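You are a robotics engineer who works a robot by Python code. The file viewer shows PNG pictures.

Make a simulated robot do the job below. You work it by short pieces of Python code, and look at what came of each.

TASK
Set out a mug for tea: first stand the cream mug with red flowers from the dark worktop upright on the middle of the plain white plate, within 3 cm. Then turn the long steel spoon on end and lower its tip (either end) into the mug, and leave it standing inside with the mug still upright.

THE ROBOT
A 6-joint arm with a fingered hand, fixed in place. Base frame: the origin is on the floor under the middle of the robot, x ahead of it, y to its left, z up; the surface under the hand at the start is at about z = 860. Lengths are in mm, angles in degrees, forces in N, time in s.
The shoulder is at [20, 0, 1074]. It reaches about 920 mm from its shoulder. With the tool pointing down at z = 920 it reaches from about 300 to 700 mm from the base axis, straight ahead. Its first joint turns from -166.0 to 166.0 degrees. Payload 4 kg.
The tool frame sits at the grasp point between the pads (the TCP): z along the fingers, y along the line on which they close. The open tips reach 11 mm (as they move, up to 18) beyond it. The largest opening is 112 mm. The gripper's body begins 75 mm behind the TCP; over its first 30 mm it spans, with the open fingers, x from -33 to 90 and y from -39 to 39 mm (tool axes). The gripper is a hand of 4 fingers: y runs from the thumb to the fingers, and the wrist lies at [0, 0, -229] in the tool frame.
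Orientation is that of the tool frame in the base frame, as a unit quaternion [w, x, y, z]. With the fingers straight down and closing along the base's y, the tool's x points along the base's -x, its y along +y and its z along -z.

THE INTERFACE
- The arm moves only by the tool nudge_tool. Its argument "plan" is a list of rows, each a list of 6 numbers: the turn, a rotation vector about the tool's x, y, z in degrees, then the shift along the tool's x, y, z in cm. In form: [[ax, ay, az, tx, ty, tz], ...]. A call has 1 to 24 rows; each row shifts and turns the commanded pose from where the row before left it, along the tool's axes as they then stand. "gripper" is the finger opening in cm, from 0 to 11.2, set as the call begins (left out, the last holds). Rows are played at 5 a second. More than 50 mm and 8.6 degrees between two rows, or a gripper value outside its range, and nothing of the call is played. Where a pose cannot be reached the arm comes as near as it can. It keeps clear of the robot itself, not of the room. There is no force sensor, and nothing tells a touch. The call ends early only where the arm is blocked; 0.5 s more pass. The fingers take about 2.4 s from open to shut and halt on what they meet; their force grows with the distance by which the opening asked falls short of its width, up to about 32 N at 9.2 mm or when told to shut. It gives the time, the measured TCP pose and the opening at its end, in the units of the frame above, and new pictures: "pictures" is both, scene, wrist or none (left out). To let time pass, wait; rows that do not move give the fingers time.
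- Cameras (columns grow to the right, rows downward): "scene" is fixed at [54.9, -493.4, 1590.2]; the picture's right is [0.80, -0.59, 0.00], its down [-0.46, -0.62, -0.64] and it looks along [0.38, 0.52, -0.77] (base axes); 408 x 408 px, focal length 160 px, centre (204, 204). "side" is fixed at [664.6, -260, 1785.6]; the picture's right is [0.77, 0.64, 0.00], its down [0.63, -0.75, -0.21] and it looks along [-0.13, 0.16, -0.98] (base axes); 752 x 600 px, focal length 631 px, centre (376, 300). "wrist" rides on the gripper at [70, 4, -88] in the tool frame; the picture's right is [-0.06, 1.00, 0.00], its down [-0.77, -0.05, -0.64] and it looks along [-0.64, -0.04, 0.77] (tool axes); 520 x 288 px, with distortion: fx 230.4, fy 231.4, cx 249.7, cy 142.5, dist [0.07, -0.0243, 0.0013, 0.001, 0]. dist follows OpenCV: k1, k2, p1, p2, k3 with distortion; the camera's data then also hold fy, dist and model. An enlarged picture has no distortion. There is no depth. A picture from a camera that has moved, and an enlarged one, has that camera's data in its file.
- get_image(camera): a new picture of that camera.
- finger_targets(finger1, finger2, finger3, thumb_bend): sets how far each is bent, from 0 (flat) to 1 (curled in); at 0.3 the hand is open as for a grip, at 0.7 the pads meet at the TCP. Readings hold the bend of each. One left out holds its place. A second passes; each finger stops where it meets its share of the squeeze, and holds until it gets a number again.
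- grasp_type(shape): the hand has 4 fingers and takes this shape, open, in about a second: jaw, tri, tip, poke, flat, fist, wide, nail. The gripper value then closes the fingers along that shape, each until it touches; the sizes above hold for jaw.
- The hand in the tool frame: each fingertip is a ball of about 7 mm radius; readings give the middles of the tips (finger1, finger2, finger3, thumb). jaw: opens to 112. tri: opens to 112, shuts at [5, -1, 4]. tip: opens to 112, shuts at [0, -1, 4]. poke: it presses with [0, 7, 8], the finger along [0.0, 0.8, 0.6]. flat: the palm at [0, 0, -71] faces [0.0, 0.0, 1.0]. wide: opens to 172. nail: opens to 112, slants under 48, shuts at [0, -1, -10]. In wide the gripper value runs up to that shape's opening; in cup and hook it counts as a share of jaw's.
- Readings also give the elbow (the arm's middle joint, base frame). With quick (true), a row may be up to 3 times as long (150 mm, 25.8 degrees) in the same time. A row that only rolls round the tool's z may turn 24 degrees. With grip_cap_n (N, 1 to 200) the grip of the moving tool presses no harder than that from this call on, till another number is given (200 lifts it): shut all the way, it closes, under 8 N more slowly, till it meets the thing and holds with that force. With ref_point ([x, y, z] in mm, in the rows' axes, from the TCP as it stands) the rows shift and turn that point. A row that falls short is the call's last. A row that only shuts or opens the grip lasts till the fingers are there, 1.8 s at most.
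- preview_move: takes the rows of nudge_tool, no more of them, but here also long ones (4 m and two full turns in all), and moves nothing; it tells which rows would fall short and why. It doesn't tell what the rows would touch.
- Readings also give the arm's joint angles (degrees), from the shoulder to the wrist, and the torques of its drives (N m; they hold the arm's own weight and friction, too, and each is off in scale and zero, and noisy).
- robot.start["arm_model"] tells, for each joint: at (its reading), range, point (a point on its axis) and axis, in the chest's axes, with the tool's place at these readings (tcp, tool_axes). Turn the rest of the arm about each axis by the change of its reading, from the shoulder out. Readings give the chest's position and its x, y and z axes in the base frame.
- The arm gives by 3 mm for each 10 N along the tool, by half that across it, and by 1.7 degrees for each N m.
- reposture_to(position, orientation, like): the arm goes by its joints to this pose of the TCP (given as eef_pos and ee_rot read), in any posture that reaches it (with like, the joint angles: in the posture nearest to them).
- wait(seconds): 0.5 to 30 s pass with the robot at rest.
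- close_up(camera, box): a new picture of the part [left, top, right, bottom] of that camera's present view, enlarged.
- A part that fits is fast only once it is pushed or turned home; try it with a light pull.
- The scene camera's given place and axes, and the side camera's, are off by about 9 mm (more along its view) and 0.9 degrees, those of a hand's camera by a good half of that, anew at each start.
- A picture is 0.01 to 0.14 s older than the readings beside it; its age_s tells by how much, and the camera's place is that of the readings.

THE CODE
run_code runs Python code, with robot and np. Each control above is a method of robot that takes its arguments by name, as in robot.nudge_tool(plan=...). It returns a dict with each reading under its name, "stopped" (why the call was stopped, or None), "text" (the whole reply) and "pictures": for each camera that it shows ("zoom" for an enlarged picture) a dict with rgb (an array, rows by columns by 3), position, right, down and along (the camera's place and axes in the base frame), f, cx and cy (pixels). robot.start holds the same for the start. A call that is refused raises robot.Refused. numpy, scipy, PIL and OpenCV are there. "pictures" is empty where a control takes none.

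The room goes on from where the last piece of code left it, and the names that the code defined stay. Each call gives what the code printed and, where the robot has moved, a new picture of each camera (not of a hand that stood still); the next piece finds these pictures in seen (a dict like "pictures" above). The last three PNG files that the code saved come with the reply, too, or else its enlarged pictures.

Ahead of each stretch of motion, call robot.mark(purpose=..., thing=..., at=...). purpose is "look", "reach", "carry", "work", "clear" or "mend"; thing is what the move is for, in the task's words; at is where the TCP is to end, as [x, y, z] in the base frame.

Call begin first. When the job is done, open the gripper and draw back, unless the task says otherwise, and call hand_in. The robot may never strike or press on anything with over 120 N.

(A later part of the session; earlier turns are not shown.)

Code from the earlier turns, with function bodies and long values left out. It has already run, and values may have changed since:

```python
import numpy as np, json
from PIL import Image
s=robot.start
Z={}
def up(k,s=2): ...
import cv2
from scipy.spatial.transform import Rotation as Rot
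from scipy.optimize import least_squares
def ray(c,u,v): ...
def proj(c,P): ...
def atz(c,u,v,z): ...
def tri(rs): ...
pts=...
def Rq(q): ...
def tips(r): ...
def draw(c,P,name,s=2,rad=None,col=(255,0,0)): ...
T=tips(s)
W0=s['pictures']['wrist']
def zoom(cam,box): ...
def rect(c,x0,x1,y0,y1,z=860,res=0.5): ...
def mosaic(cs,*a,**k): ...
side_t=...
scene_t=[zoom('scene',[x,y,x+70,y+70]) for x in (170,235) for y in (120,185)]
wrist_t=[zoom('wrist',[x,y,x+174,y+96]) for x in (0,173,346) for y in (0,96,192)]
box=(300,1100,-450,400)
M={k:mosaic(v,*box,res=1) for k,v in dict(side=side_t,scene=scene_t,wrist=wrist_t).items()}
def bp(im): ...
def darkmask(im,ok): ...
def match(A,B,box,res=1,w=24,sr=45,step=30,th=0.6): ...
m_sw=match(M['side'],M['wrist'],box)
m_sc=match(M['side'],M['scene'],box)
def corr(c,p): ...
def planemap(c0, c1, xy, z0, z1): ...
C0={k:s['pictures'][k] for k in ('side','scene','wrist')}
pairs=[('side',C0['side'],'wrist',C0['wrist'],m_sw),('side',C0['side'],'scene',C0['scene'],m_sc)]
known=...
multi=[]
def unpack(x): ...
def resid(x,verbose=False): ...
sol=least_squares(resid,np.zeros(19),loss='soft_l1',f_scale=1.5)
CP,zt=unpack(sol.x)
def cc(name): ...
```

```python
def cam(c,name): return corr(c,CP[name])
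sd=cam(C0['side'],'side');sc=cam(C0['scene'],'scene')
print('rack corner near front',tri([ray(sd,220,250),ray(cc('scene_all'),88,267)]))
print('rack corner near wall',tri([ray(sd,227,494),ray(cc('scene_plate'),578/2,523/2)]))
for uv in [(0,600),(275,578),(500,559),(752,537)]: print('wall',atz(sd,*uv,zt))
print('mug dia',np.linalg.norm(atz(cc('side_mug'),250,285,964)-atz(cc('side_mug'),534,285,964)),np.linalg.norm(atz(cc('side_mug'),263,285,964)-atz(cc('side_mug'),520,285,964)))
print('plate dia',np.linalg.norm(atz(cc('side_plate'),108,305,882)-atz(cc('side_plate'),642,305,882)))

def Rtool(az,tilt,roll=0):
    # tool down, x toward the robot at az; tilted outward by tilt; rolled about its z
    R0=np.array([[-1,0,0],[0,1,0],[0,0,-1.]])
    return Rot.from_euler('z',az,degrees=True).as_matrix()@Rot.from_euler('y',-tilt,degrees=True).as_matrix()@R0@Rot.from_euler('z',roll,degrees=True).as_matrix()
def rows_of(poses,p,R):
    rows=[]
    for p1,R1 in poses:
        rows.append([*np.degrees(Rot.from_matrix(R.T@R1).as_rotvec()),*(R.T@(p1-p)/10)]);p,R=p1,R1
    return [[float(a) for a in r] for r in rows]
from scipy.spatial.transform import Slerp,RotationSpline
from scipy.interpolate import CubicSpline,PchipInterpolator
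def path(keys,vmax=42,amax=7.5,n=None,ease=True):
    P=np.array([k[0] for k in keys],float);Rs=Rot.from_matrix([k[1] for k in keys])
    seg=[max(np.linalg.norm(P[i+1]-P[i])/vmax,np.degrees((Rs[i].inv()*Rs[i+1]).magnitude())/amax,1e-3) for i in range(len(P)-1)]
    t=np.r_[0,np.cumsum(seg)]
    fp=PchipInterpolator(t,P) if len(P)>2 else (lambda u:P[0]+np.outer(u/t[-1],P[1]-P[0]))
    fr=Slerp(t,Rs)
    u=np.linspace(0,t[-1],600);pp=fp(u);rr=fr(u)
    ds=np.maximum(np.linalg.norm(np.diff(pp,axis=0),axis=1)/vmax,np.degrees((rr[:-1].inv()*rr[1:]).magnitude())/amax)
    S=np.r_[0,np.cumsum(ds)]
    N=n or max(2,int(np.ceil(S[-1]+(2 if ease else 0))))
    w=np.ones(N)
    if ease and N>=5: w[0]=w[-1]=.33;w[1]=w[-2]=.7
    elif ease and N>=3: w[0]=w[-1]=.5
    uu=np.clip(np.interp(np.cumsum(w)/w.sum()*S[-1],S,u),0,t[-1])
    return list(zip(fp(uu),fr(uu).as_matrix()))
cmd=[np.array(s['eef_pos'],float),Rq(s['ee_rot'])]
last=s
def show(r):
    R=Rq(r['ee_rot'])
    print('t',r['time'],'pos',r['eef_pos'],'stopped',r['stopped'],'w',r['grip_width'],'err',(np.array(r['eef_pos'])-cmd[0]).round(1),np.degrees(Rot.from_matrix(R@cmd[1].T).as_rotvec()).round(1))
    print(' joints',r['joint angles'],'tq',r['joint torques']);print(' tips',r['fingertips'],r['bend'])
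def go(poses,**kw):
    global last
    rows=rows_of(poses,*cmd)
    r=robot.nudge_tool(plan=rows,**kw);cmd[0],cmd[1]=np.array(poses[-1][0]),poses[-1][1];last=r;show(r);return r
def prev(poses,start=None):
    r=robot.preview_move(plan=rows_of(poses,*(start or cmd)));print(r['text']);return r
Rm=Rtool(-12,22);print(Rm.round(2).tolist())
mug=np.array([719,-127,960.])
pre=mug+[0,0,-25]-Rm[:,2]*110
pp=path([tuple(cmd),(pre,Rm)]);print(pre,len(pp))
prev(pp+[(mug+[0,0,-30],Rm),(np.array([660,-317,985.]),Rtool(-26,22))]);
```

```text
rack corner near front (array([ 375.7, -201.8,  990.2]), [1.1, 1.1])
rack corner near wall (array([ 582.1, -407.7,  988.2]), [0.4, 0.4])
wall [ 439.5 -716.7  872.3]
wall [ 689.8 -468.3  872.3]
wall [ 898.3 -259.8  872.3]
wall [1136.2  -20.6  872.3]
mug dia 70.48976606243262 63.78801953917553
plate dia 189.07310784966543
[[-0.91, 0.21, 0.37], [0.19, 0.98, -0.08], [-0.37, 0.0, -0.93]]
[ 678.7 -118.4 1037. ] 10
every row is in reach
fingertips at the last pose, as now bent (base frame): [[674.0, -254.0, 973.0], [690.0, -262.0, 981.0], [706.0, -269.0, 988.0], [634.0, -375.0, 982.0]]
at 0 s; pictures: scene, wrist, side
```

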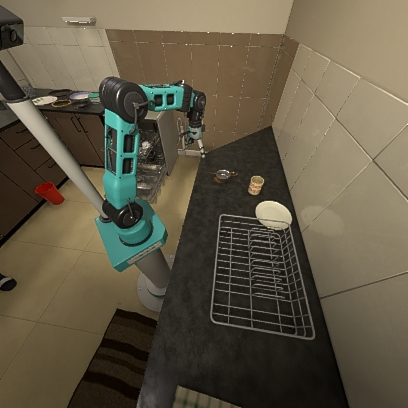

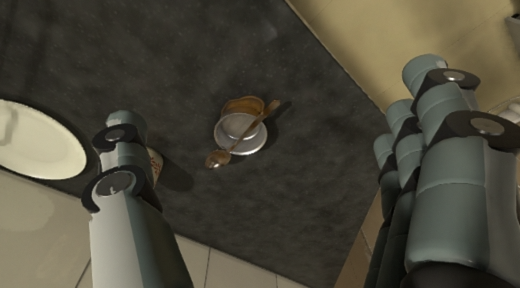

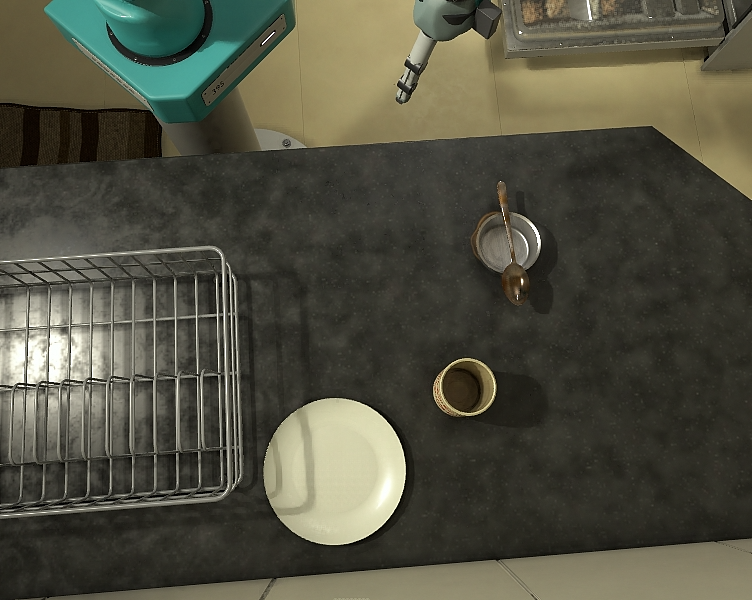

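```python
robot.mark(purpose='reach',thing='cream mug with red flowers',at=[719,-127,935])
r1=go(pp,pictures='both')
W1=r1['pictures']['wrist']
wrist_t1=[zoom('wrist',[x,y,x+174,y+96]) for x in (0,173,346) for y in (0,96,192)]
Z['scene_hand1']=zoom('scene',[220,130,290,200])
Z['side_hand1']=zoom('side',[380,270,560,414])
T1=tips(r1)
draw(cc('scene_hand1'),T1,'a',s=2,rad=7);draw(cc('side_hand1'),T1,'b',s=1,rad=7);draw(cam(W1,'wrist'),np.r_[T1],'c',s=3,rad=7)
```

```text
t 2.5 pos [680.1, -119.3, 1038.5] stopped None w 112.0 err [ 1.4 -0.9  1.5] [-0.1  0.1  0.1]
 joints [9.7, 43.3, 0.0, 69.3, 1.3, 45.6, -88.9] tq [-0.18, -23.35, 0.44, -5.82, 0.07, -0.33, -0.05]
 tips [[18.9, 63.0, 5.3], [-0.3, 62.5, 4.5], [-18.5, 62.1, 5.2], [-0.1, -64.2, 2.9]] [0.3, 0.3, 0.3, 0.3]
at 2 s; pictures: scene, wrist, side, a.png, b.png, c.png
```

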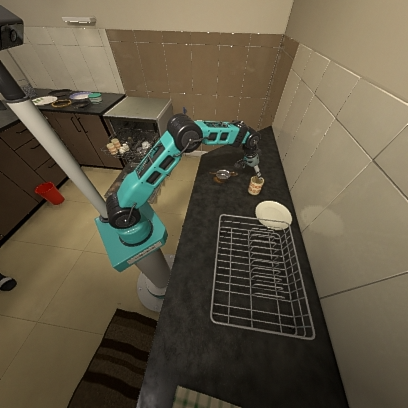

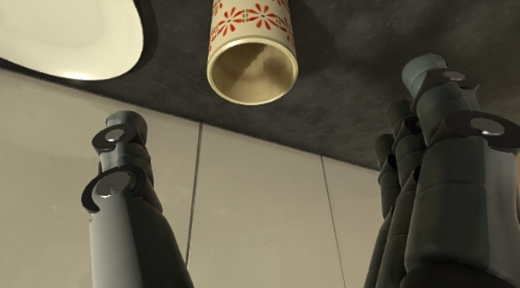

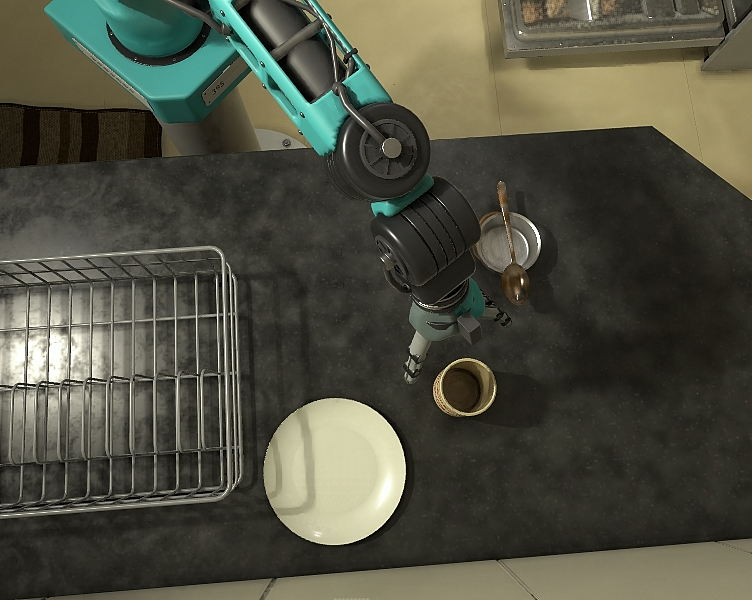

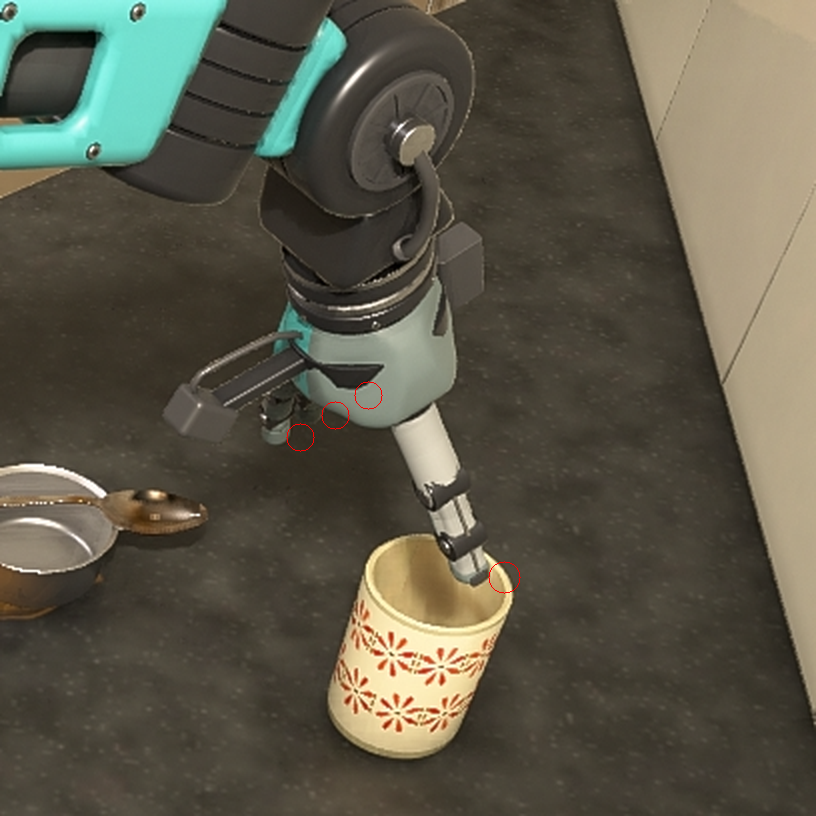

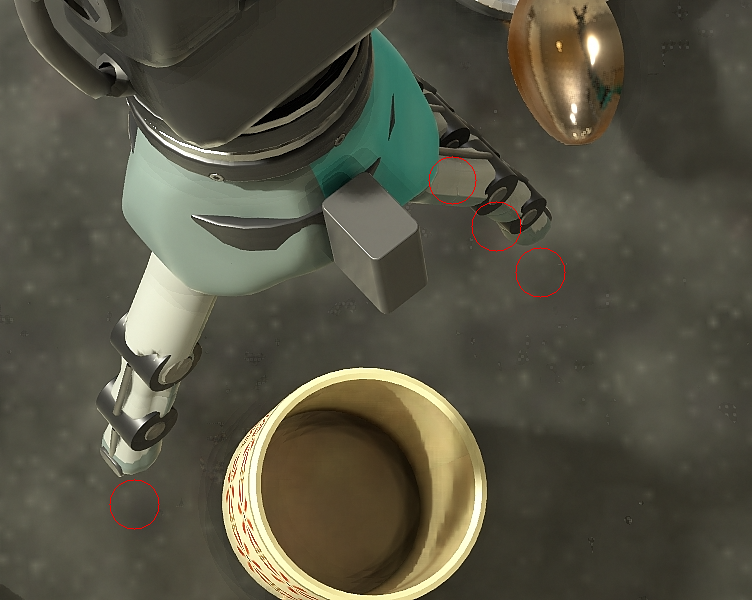

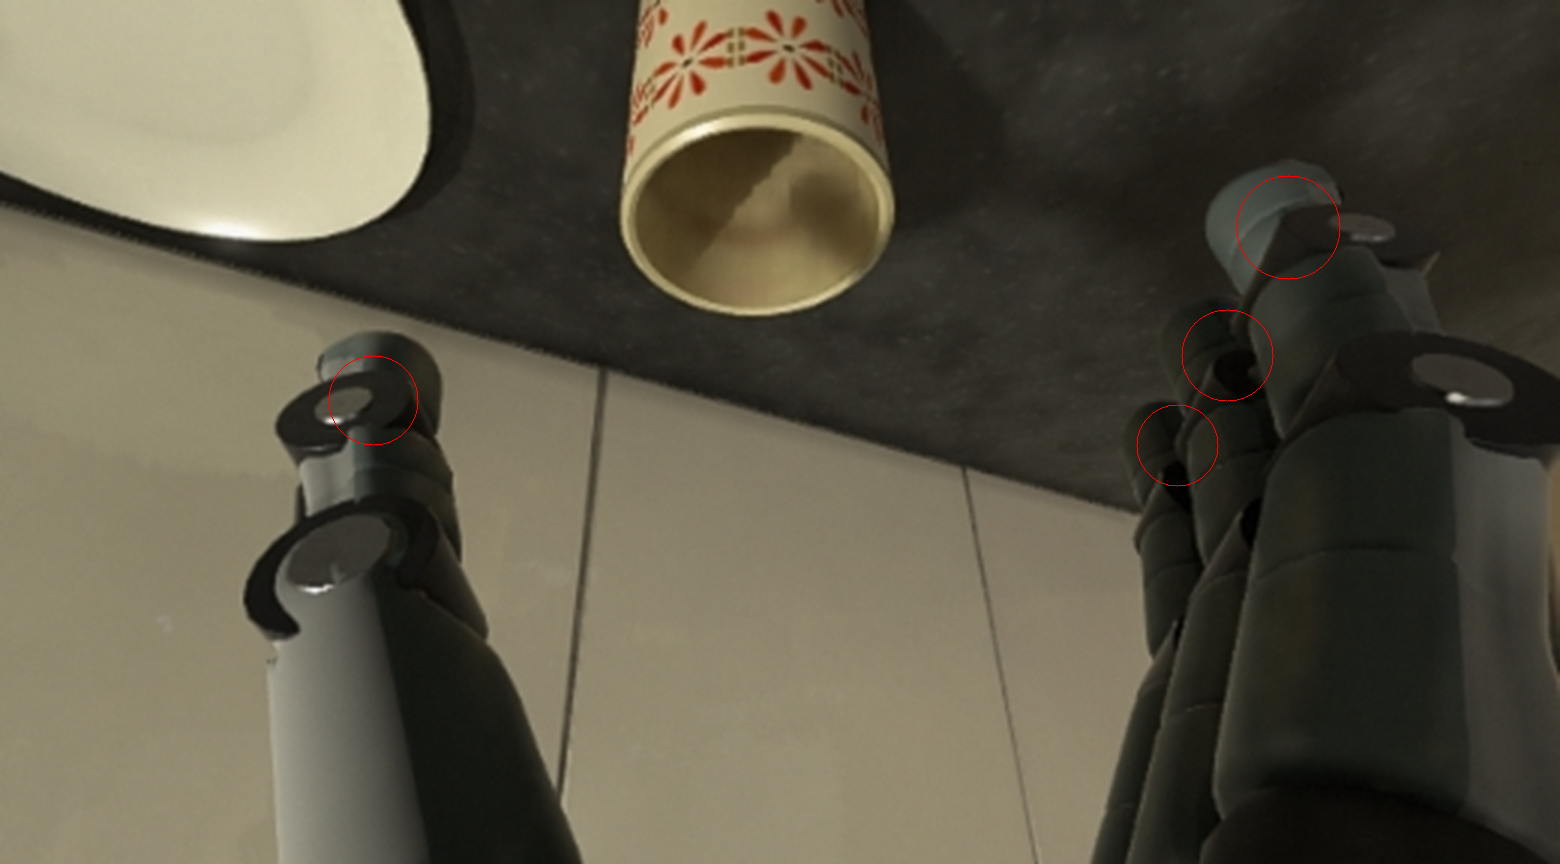

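```python
M['wrist1']=mosaic(wrist_t1,*box,res=1);Image.fromarray(M['wrist1'][0]).save('m_w1.png')
m_sw1=match(M['side'],M['wrist1'],box,w=20,step=15,th=0.6);print(len(m_sw1));print(np.c_[m_sw1[:,:2],m_sw1[:,2:4]-m_sw1[:,:2],m_sw1[:,4]*10][::max(1,len(m_sw1)//15)])
pairs=pairs[:2]+[('side',C0['side'],'wrist',W1,m_sw1)]
known=known[:9]+[('side',Z['side_hand1'],T1[3],(131,448),1.5),('side',Z['side_hand1'],T1[2],(526,220),1.5),
('scene',Z['scene_hand1'],T1[3],(235,283.5),1.5),('scene',Z['scene_hand1'],T1[0],(138,216),1.5)]
sol=least_squares(resid,np.zeros(19),loss='soft_l1',f_scale=2.5)
resid(sol.x,True);CP,zt=unpack(sol.x);print({k:v.round(2).tolist() for k,v in CP.items()},zt)
for k,(a,b,c) in pts.items():
    rs=[ray(cc('side_spoon'),*a),ray(cc('scene_spoon'),*b),ray(cc('wrist_spoon'),*c)]
    print(k,tri(rs))
print('mug rim',tri([ray(cc('side_mug'),392,285),ray(cc('scene_mug'),452/2,328/2)]))
print('plate',tri([ray(cc('side_plate'),375,305),ray(cc('scene_plate'),389/2,412/2)]))
```

```text
224
[[ 790.  -350.    36.7   41.4    7.3]
 [ 790.  -275.     6.6   14.8    9.1]
 [ 880.  -260.     5.4   14.7    7.9]
 [ 910.  -200.     6.5   14.1    8.1]
 [ 940.  -155.     5.5   13.7    9.7]
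 [ 955.  -125.     5.7   13.5    9.4]
 [ 895.   -95.     6.6   12.9    9.3]
 [ 865.   -80.     7.6   13.7    8.6]
 [ 775.   -65.     7.1   12.4    7.4]
 [1030.   -65.     6.1   13.3    9.5]
 [1030.   -50.     5.9   13.6    7.3]
 [ 850.   -20.     6.5   13.2    7.1]
 [ 790.    -5.     8.    11.8    8.1]
 [1015.    -5.     6.8   13.8    9.6]
 [1015.    10.     6.9   13.7    9.6]
 [ 865.    55.    11.4  -35.2    7.3]]
side wrist med err [0.17, 0.2]
side scene med err [0.14, 0.14]
side wrist med err [0.36, 0.29]
side [-0.1 -2.4 -1.1]
scene [0.  0.5 0.6]
scene [1.  0.4 1.4]
scene [ 1.  -0.2  0.5]
scene [ 1.5 -0.   1.3]
wrist [1.3 1.2 1.5]
wrist [1.9 0.6 1.8]
wrist [2.8 0.5 2.9]
wrist [ 0.6 -2.6  2.2]
side [-1.1 -1.7 -0.2]
side [-1.3  0.5  0.1]
scene [-0.3 -0.2 -0.4]
scene [-0.1  0.1 -0.1]
multi [581.5 137.2 902. ] [0.3, 0.2, 0.1]
multi [671.7  48.2 915.7] [0.9, 1.9, 1.2]
{'side': [0.61, 7.99, 9.75, -0.08, 0.56, -0.99], 'scene': [-0.61, 8.77, -20.01, -0.71, 0.76, -0.04], 'wrist': [-9.37, 4.76, 4.2, -0.19, 0.39, -0.52]} 863.4416216794936
handle_end (array([581.5, 137.2, 902. ]), [0.3, 0.2, 0.1])
tip (array([715.3,   4. , 915.4]), [0.7, 0.9, 1.1])
neck (array([671.7,  48.2, 915.7]), [0.9, 1.9, 1.2])
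bowlc (array([648.4,  71.2, 898.9]), [0.4, 1.2, 1.5])
mug rim (array([ 730.1, -137.2,  958.8]), [0.2, 0.2])
plate (array([ 669.6, -334.7,  873.2]), [0.8, 0.8])
at 2 s; pictures: m_w1.png
```

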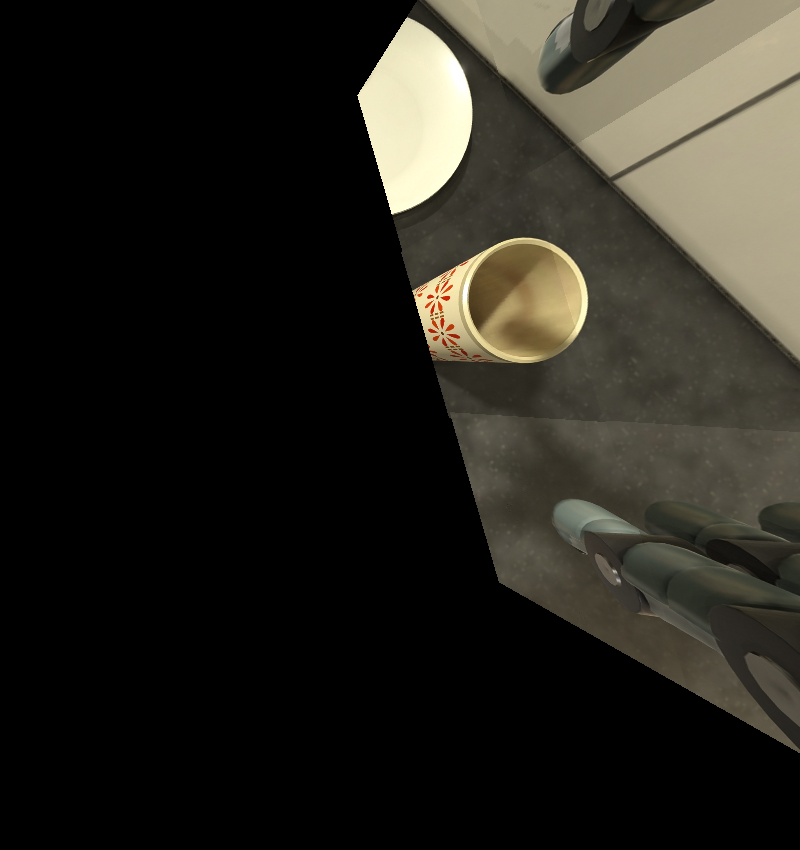

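```python
def filt(m,th=2.0):
    X=np.c_[np.ones(len(m)),(m[:,:2]-m[:,:2].mean(0))/300];D=m[:,2:4]-m[:,:2]
    keep=np.linalg.norm(D-np.median(D,0),axis=1)<10
    for _ in range(5):
        B=np.linalg.lstsq(X[keep],D[keep],rcond=None)[0];keep=np.linalg.norm(D-X@B,axis=1)<th
    return m[keep]
pairs=[(a,b,c,d,filt(m)) for a,b,c,d,m in pairs];print([len(p[4]) for p in pairs])
# per-picture pose noise for wrist views
wviews=[W0,W1]
def vidx(c):
    for i,w in enumerate(wviews):
        if np.allclose(w['position'],c['position'],atol=0.05): return i
    return None
def camx(x,k,c):
    p=x[{'side':slice(0,6),'scene':slice(6,12),'wrist':slice(12,18)}[k]].copy()
    if k=='wrist':
        i=vidx(c)
        if i is not None and len(x)>=19+6*i+6: p=p+x[19+6*i:25+6*i]
    return corr(c,p)
def resid(x,verbose=False):
    P,zt=unpack(x);r=[]
    for k,sp,sa in (('side',7,.7),('scene',7,.7),('wrist',5,.45)):
        r+=list(P[k][:3]/np.array([sp,sp,sp*2]))+list(P[k][3:]/sa)
    r.append(x[18]/4)
    for i in range(len(wviews)): r+=list(x[19+6*i:22+6*i]/0.7)+list(x[22+6*i:25+6*i]/0.12)
    for ka,ca,kb,cb,m in pairs:
        e=planemap(ca,camx(x,ka,ca),m[:,:2],860,zt)-planemap(cb,camx(x,kb,cb),m[:,2:4],860,zt)
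        if verbose: print(ka,kb,'med err',np.median(np.abs(e),0).round(2).tolist())
        r+=list((e/0.6).ravel())
    for k,c,X,uv,sg in known:
        o,d=ray(camx(x,k,c),*uv);e=np.cross(X-o,d)
        if verbose: print(k,(o+d*((X-o)@d)-X),end=';')
        r+=list(e/sg)
    for obs,sg in multi:
        rs=[ray(camx(x,k,c),*uv) for k,c,uv in obs];X,er=tri(rs)
        if verbose: print('multi',X,er)
        for o,d in rs: r+=list(np.cross(X-o,d)/sg)
    return np.array(r)
def refit():
    global X_,CP,zt
    sol=least_squares(resid,np.zeros(19+6*len(wviews)),loss='soft_l1',f_scale=2.5);X_=sol.x
    resid(X_,True);CP,zt=unpack(X_);print({k:v.round(2).tolist() for k,v in CP.items()},zt,X_[19:].round(2).tolist())
refit()
def cam(c,name): return camx(X_,name,c)
def cc(name): return cam(Z[name],name.split('_')[0])
Z['wrist_mug1']=zoom('wrist',[150,0,350,112])
def circ(c,r,n=48):
    a=np.linspace(0,2*np.pi,n,endpoint=False);return np.c_[c[0]+r*np.cos(a),c[1]+r*np.sin(a),np.full(n,c[2])]
mugc,e=tri([ray(cc('side_mug'),392,285),ray(cc('scene_mug'),452/2,328/2)]);print(mugc,e)
platec,e=tri([ray(cc('side_plate'),375,305),ray(cc('scene_plate'),389/2,412/2)]);print(platec,e)
md=np.linalg.norm(atz(cc('side_mug'),250,285,mugc[2])-atz(cc('side_mug'),534,285,mugc[2]));pd=np.linalg.norm(atz(cc('side_plate'),108,305,platec[2])-atz(cc('side_plate'),642,305,platec[2]));print(md,pd)
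PP=np.r_[circ(mugc,md/2),circ([*mugc[:2],zt],md/2-1),circ(platec,pd/2,96)]
draw(cc('wrist_mug1'),PP,'a',col=(0,0,255));draw(cc('scene_all'),PP,'b',col=(0,0,255));draw(cam(W1,'wrist'),PP,'c',s=3,col=(0,0,255))
```

```text
[171, 201, 193]
side wrist med err [0.13, 0.14]
side scene med err [0.14, 0.13]
side wrist med err [0.17, 0.22]
side [ 1.  -1.1 -0.8];scene [-0.8  0.5 -0.1];scene [0.2 0.3 0.5];scene [ 0.2 -0.3 -0.3];scene [ 0.7 -0.1  0.5];wrist [0.5 0.6 0.7];wrist [0.8 0.2 0.7];wrist [1.5 0.3 1.6];wrist [ 0.1 -0.5  0.4];side [-0.1 -0.5 -0. ];side [-0.2  1.6  0.4];scene [-1.   0.  -1.1];scene [-0.8  0.2 -0.8];multi [582.4 138.7 899.3] [0.2, 0.2, 0.1]
multi [672.9  49.7 913.1] [0.9, 2.0, 1.3]
{'side': [2.91, 5.06, 9.27, -0.28, 0.5, -0.95], 'scene': [-2.56, 9.31, -19.1, -0.72, 0.85, -0.04], 'wrist': [-7.98, 3.03, 6.35, -0.26, 0.38, -0.53]} 860.6231298216677 [-0.35, -0.36, 0.47, -0.08, 0.06, 0.03, 0.22, 0.42, -0.44, 0.06, -0.03, -0.07]
[ 731.5 -136.   956.2] [0.2, 0.2]
[ 670.7 -334.3  870.6] [0.6, 0.6]
73.42767204240162 197.05923803149327
at 2 s; pictures: a.png, b.png, c.png
```

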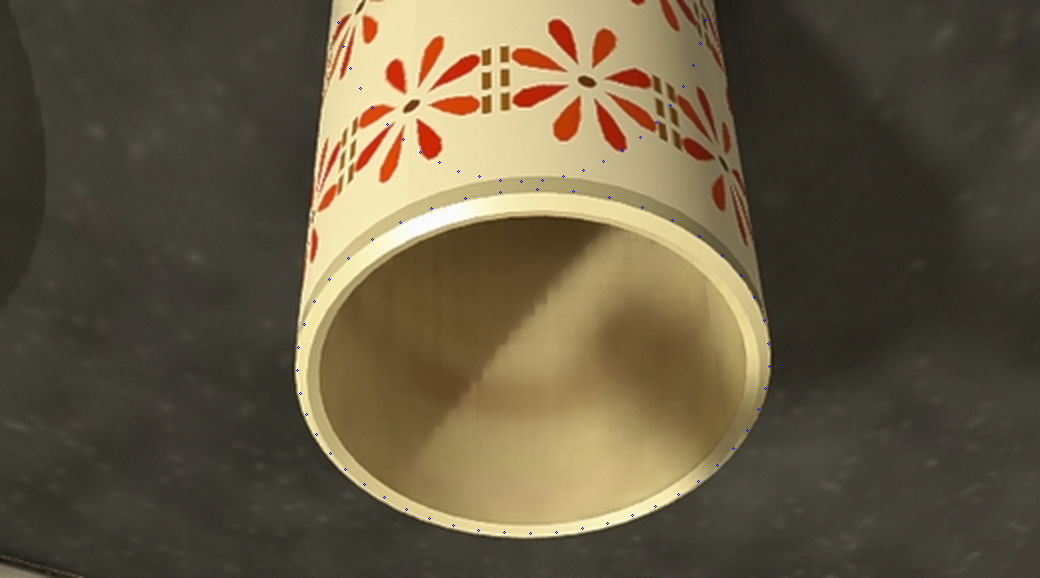

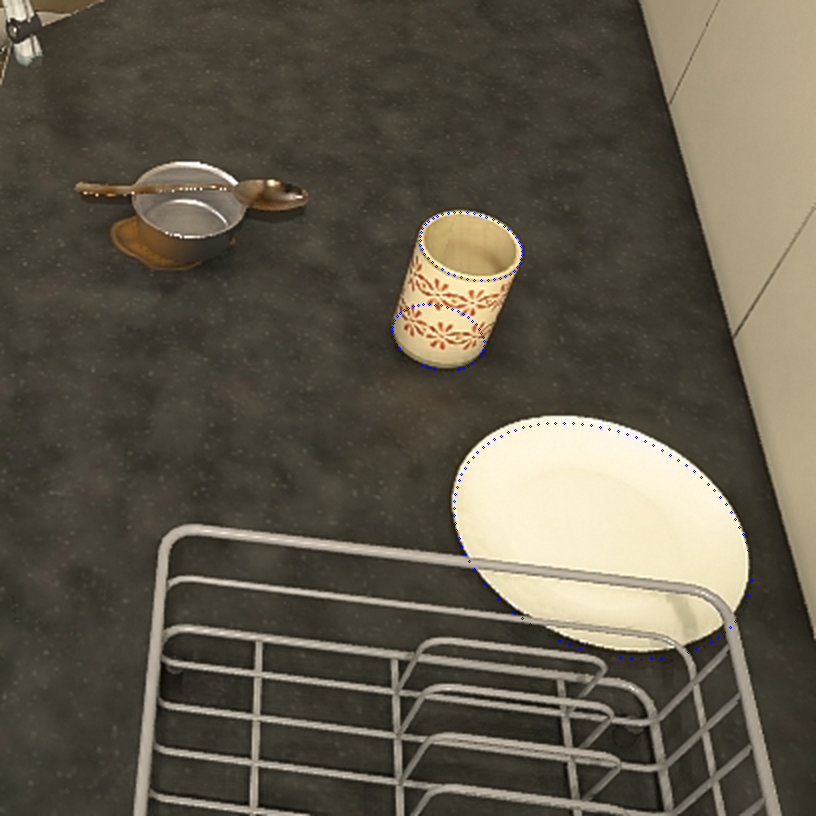

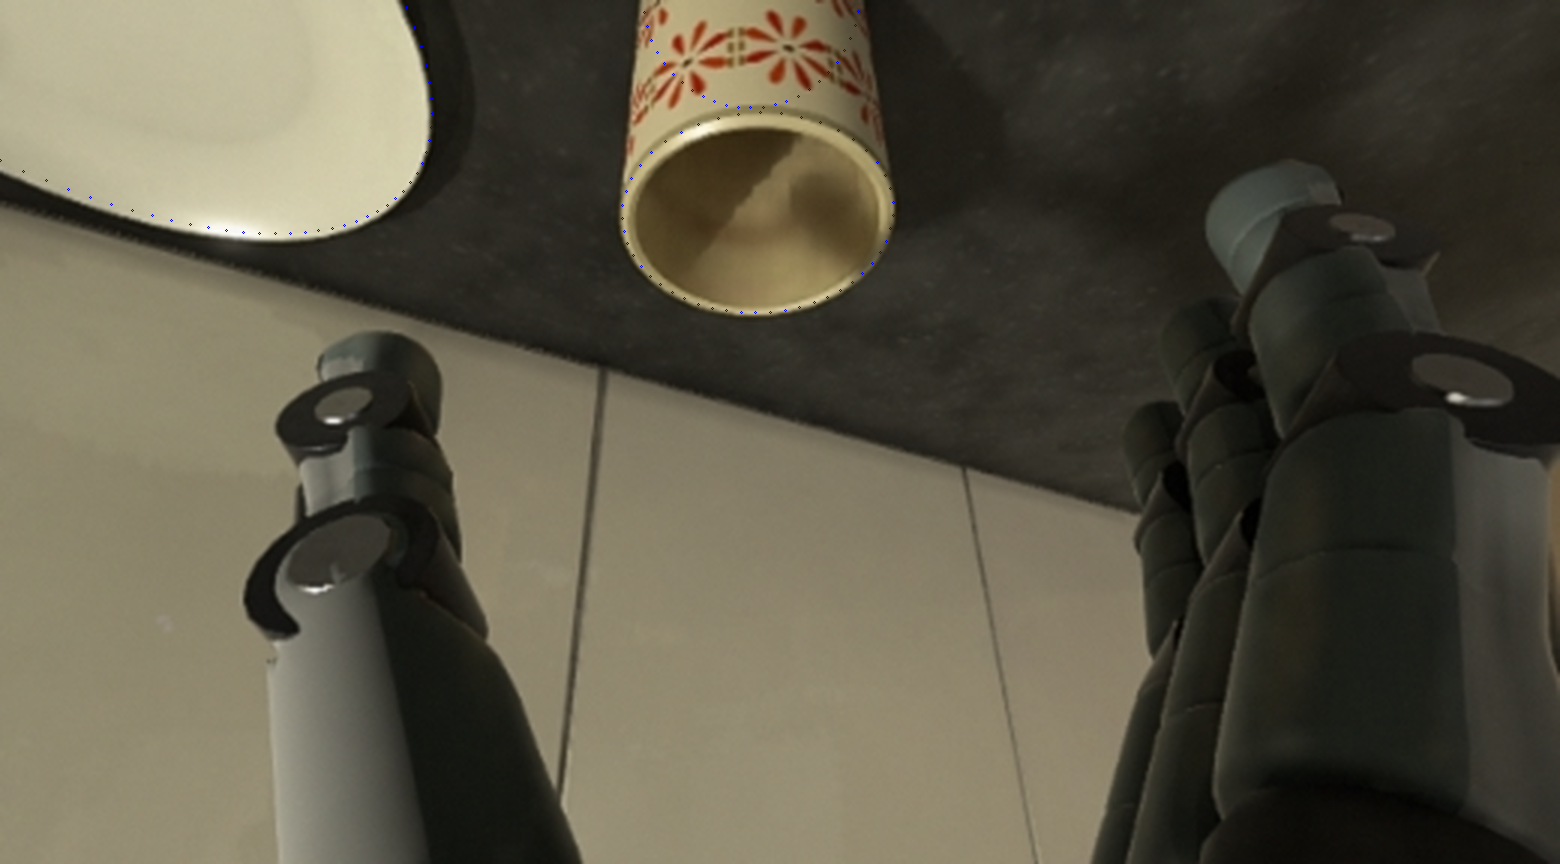

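```python
gm=np.array([731.5,-136,930.])-3.5*Rm[:,2]-np.array([0.7,-0.5,0.7])
robot.mark(purpose='reach',thing='cream mug with red flowers',at=gm.round().tolist())
pp=path([tuple(cmd),(gm-Rm[:,2]*55,Rm),(gm,Rm)],vmax=26)
r=go(pp)
r2=go([tuple(cmd)],gripper=5.5,grip_cap_n=22,pictures='both')
Z['scene_g']=zoom('scene',[225,145,285,205]);Z['side_g']=zoom('side',[390,310,540,430]);up('scene_g');up('side_g',1)
```

```text
t 4.4 pos [731.4, -134.3, 934.1] stopped None w 112.0 err [1.9 0.9 1.6] [-0.1  0.1  0.1]
 joints [10.4, 58.7, 0.0, 57.1, 0.9, 42.3, -89.2] tq [-0.01, -25.46, 0.19, -5.52, -0.07, -0.26, 0.04]
 tips [[18.9, 63.0, 5.3], [-0.3, 62.5, 4.5], [-18.5, 62.1, 5.2], [-0.1, -64.2, 2.9]] [0.3, 0.3, 0.3, 0.3]
t 6.2 pos [731.4, -134.3, 933.8] stopped None w 61.9 err [1.9 0.9 1.3] [-0.1  0.1  0.2]
 joints [10.4, 58.7, 0.0, 57.1, 0.8, 42.2, -89.1] tq [0.15, -25.86, 0.4, -6.13, -0.12, -0.2, 0.06]
 tips [[18.0, 33.7, 4.0], [-0.2, 39.3, 4.1], [-19.2, 33.9, 3.9], [-0.3, -43.1, 3.5]] [0.5, 0.47, 0.5, 0.46]
at 6 s; pictures: scene, wrist, side, scene_g.png, side_g.png
```

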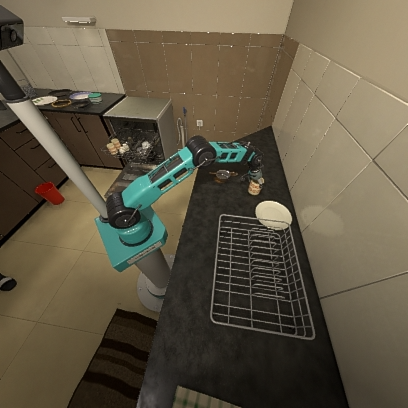

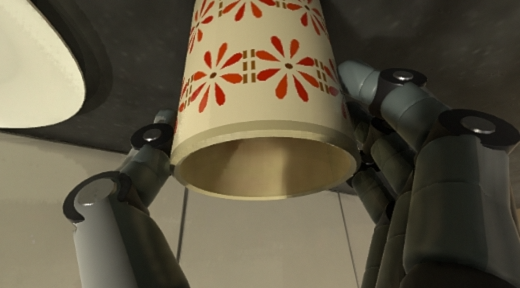

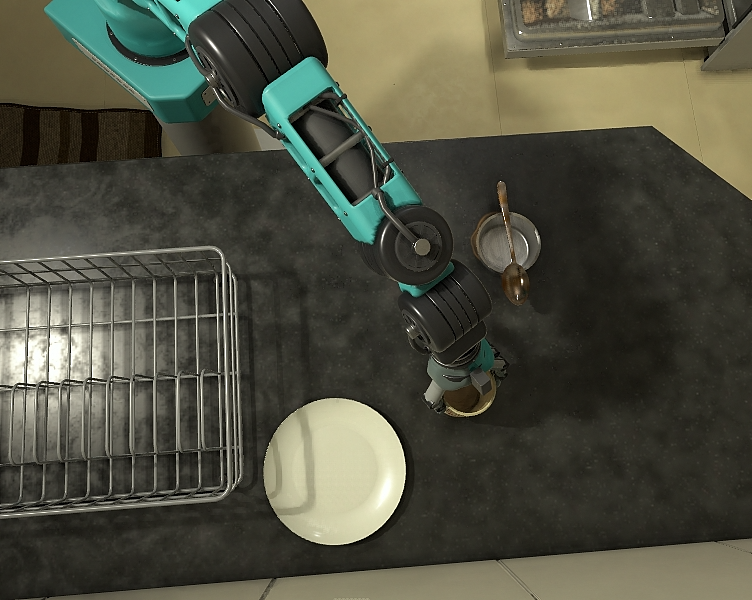

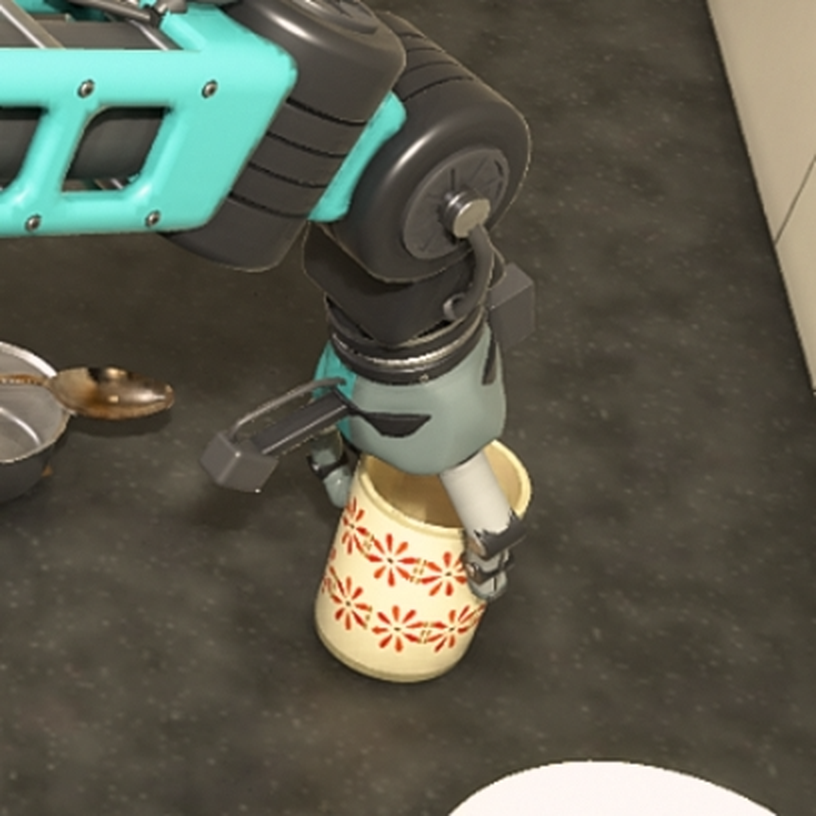

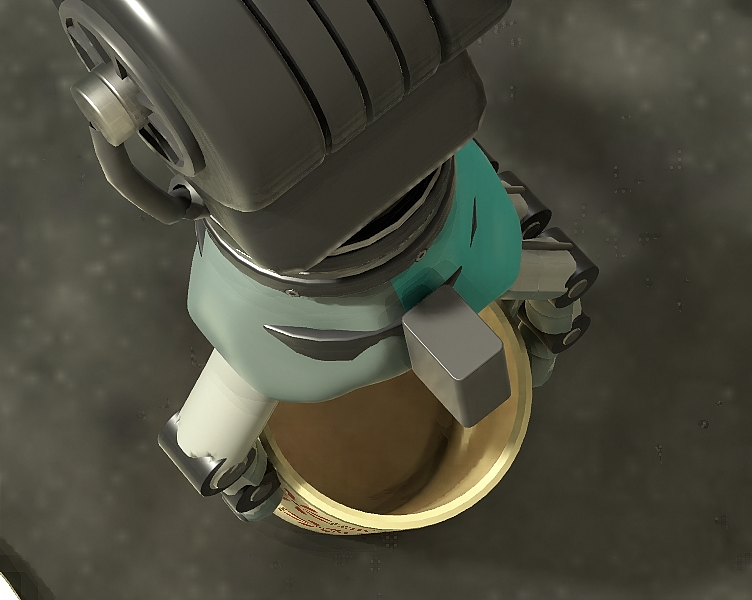

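```python
def enh(c,z,name):
    im,ok=rect(c,560,780,-445,-225,z=z,res=0.3)
    g=im.astype(np.float32).mean(2);h=cv2.GaussianBlur(g,(0,0),2)-cv2.GaussianBlur(g,(0,0),12)
    o=np.clip(128+h*60,0,255).astype(np.uint8);o[~ok]=0;return o
Z['wrist_plate2']=zoom('wrist',[0,0,240,135])
a=[enh(cc('side_plate'),866,''),enh(cc('scene_plate'),866,''),enh(cc('wrist_plate'),866,''),enh(cam(wrist_t1[0],'wrist'),866,'')]
im=np.vstack([np.hstack(a[:2]),np.hstack(a[2:])]);im=np.dstack([im]*3)
n=a[0].shape[0]
for ox in (0,n):
    for oy in (0,n):
        for p in circ([670.7,-334.3,0],61,36): cv2.circle(im,(int(ox+(p[0]-560)/.3),int(oy+(p[1]+445)/.3)),1,(255,0,0),-1)
Image.fromarray(im).save('a.png')
```

```text
at 6 s; pictures: a.png
```

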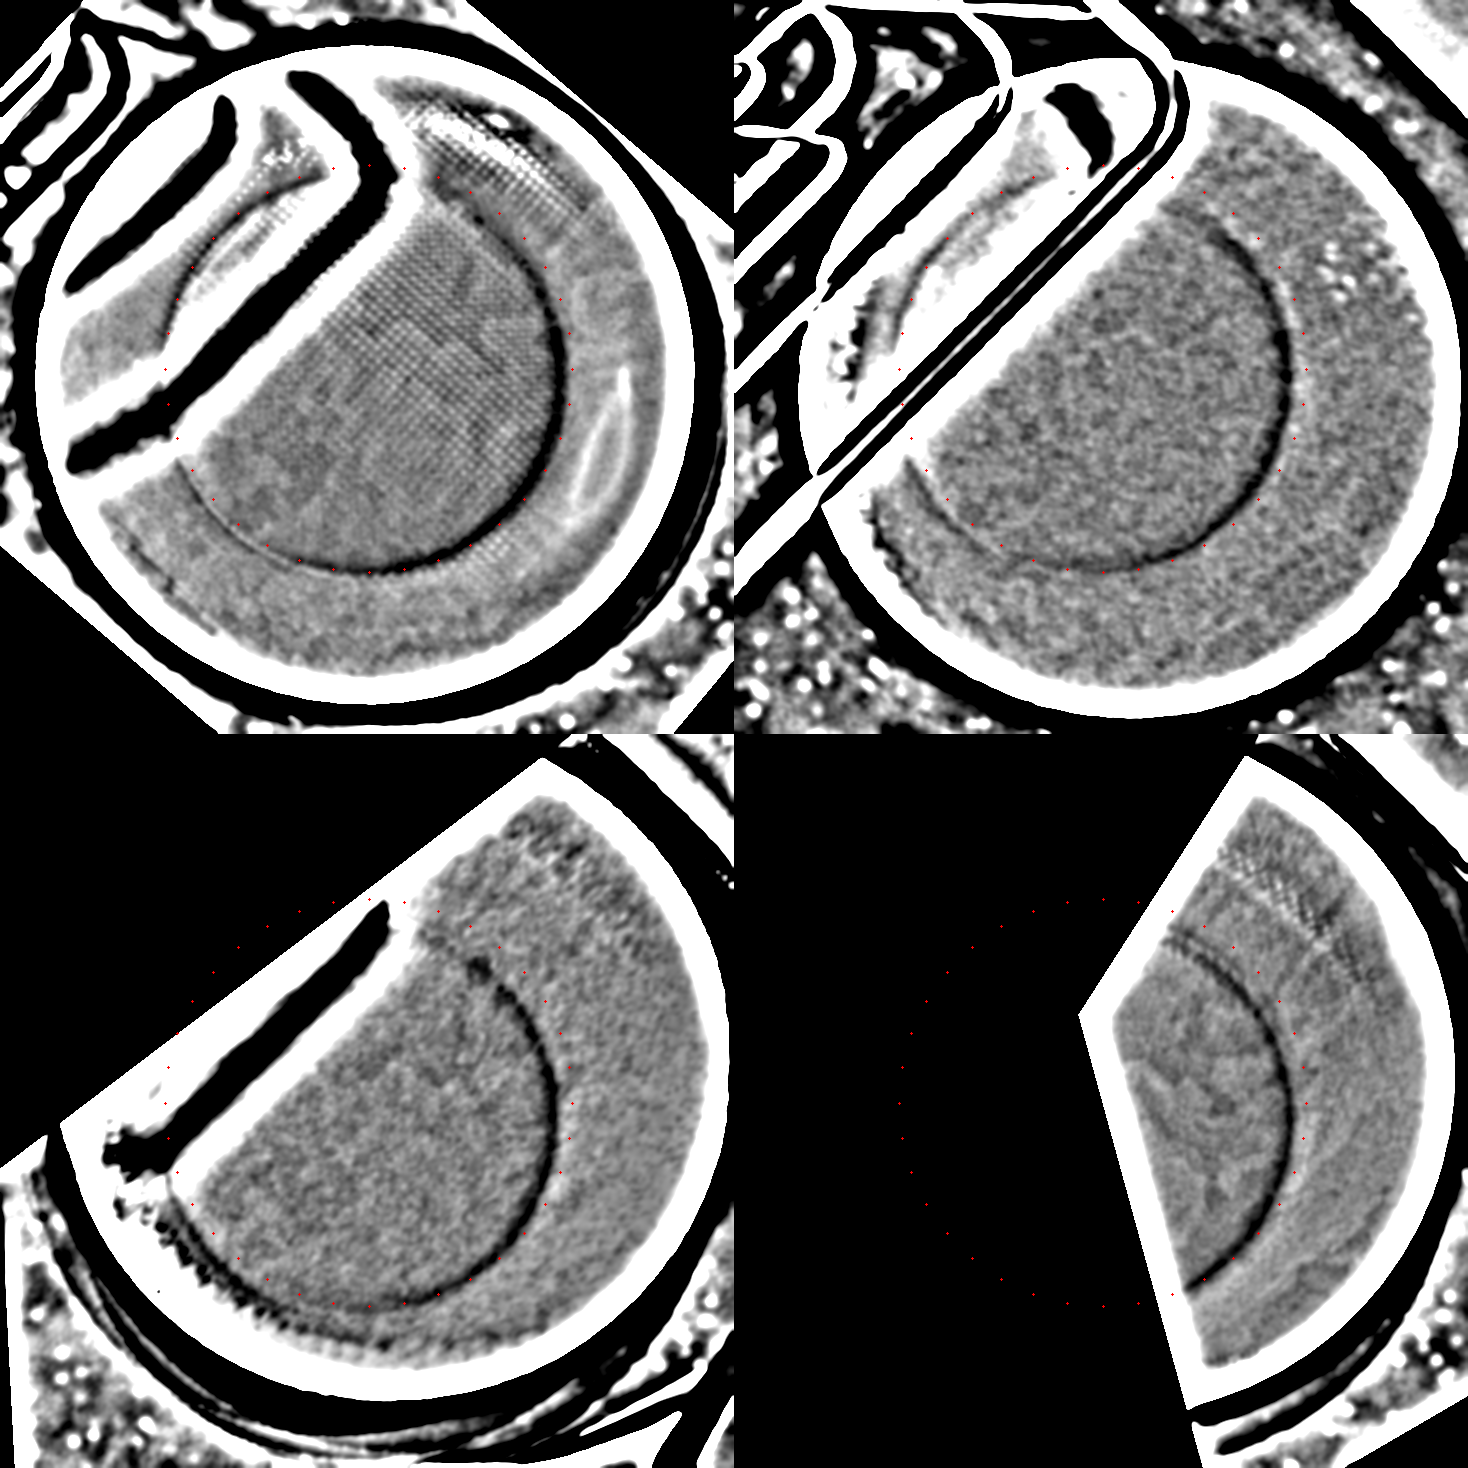

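```python
Rp=Rtool(-24,22)
g0=cmd[0].copy()
gp=np.array([668.7-1.6,-332.5+1.2,g0[2]+3])
robot.mark(purpose='carry',thing='cream mug with red flowers',at=gp.round().tolist())
d=gp-g0;d[2]=0
pp=path([tuple(cmd),(g0+[0,0,25]+0.02*d,Rm),(g0+[0,0,50]+0.25*d,Rtool(-15,22)),(g0+[0,0,50]+0.75*d,Rtool(-21,22)),(g0+[0,0,32]+0.98*d,Rp),(gp+[0,0,12],Rp)],vmax=26)
print(len(pp))
r3=go(pp,pictures='both')
Z['scene_g']=zoom('scene',[245,175,305,235]);Z['side_g']=zoom('side',[235,390,435,550])
def rel(r): return np.array(r['eef_pos']),Rq(r['ee_rot'])
p2,R2=rel(r2);p3,R3=rel(r3)
Pm=np.r_[circ(mugc,md/2),circ([*mugc[:2],zt+1],md/2-1.5)]
Pn=(Pm-p2)@R2@R3.T+p3;print(Pn[48:].mean(0))
draw(cc('scene_g'),Pn,'a',col=(0,0,255));draw(cc('side_g'),Pn,'b',s=1,col=(0,0,255))
Image.fromarray(np.vstack([r2['pictures']['wrist']['rgb'],r3['pictures']['wrist']['rgb']])).resize((1040,1152)).save('c.png')
```

```text
12
t 9.1 pos [668.4, -330.9, 945.7] stopped None w 61.8 err [ 1.3  0.4 -1.8] [-0.1 -0.3  0.1]
 joints [27.7, 58.6, 0.0, 55.0, -2.2, 44.1, -92.1] tq [-0.81, -27.87, 0.44, -6.79, 0.0, -0.49, 0.05]
 tips [[19.0, 34.6, 5.4], [0.1, 38.6, 4.5], [-19.2, 33.9, 3.9], [-0.3, -43.1, 3.5]] [0.5, 0.47, 0.5, 0.46]
[ 668.6 -332.6  873.5]
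at 9 s; pictures: scene, wrist, side, a.png, b.png, c.png
```

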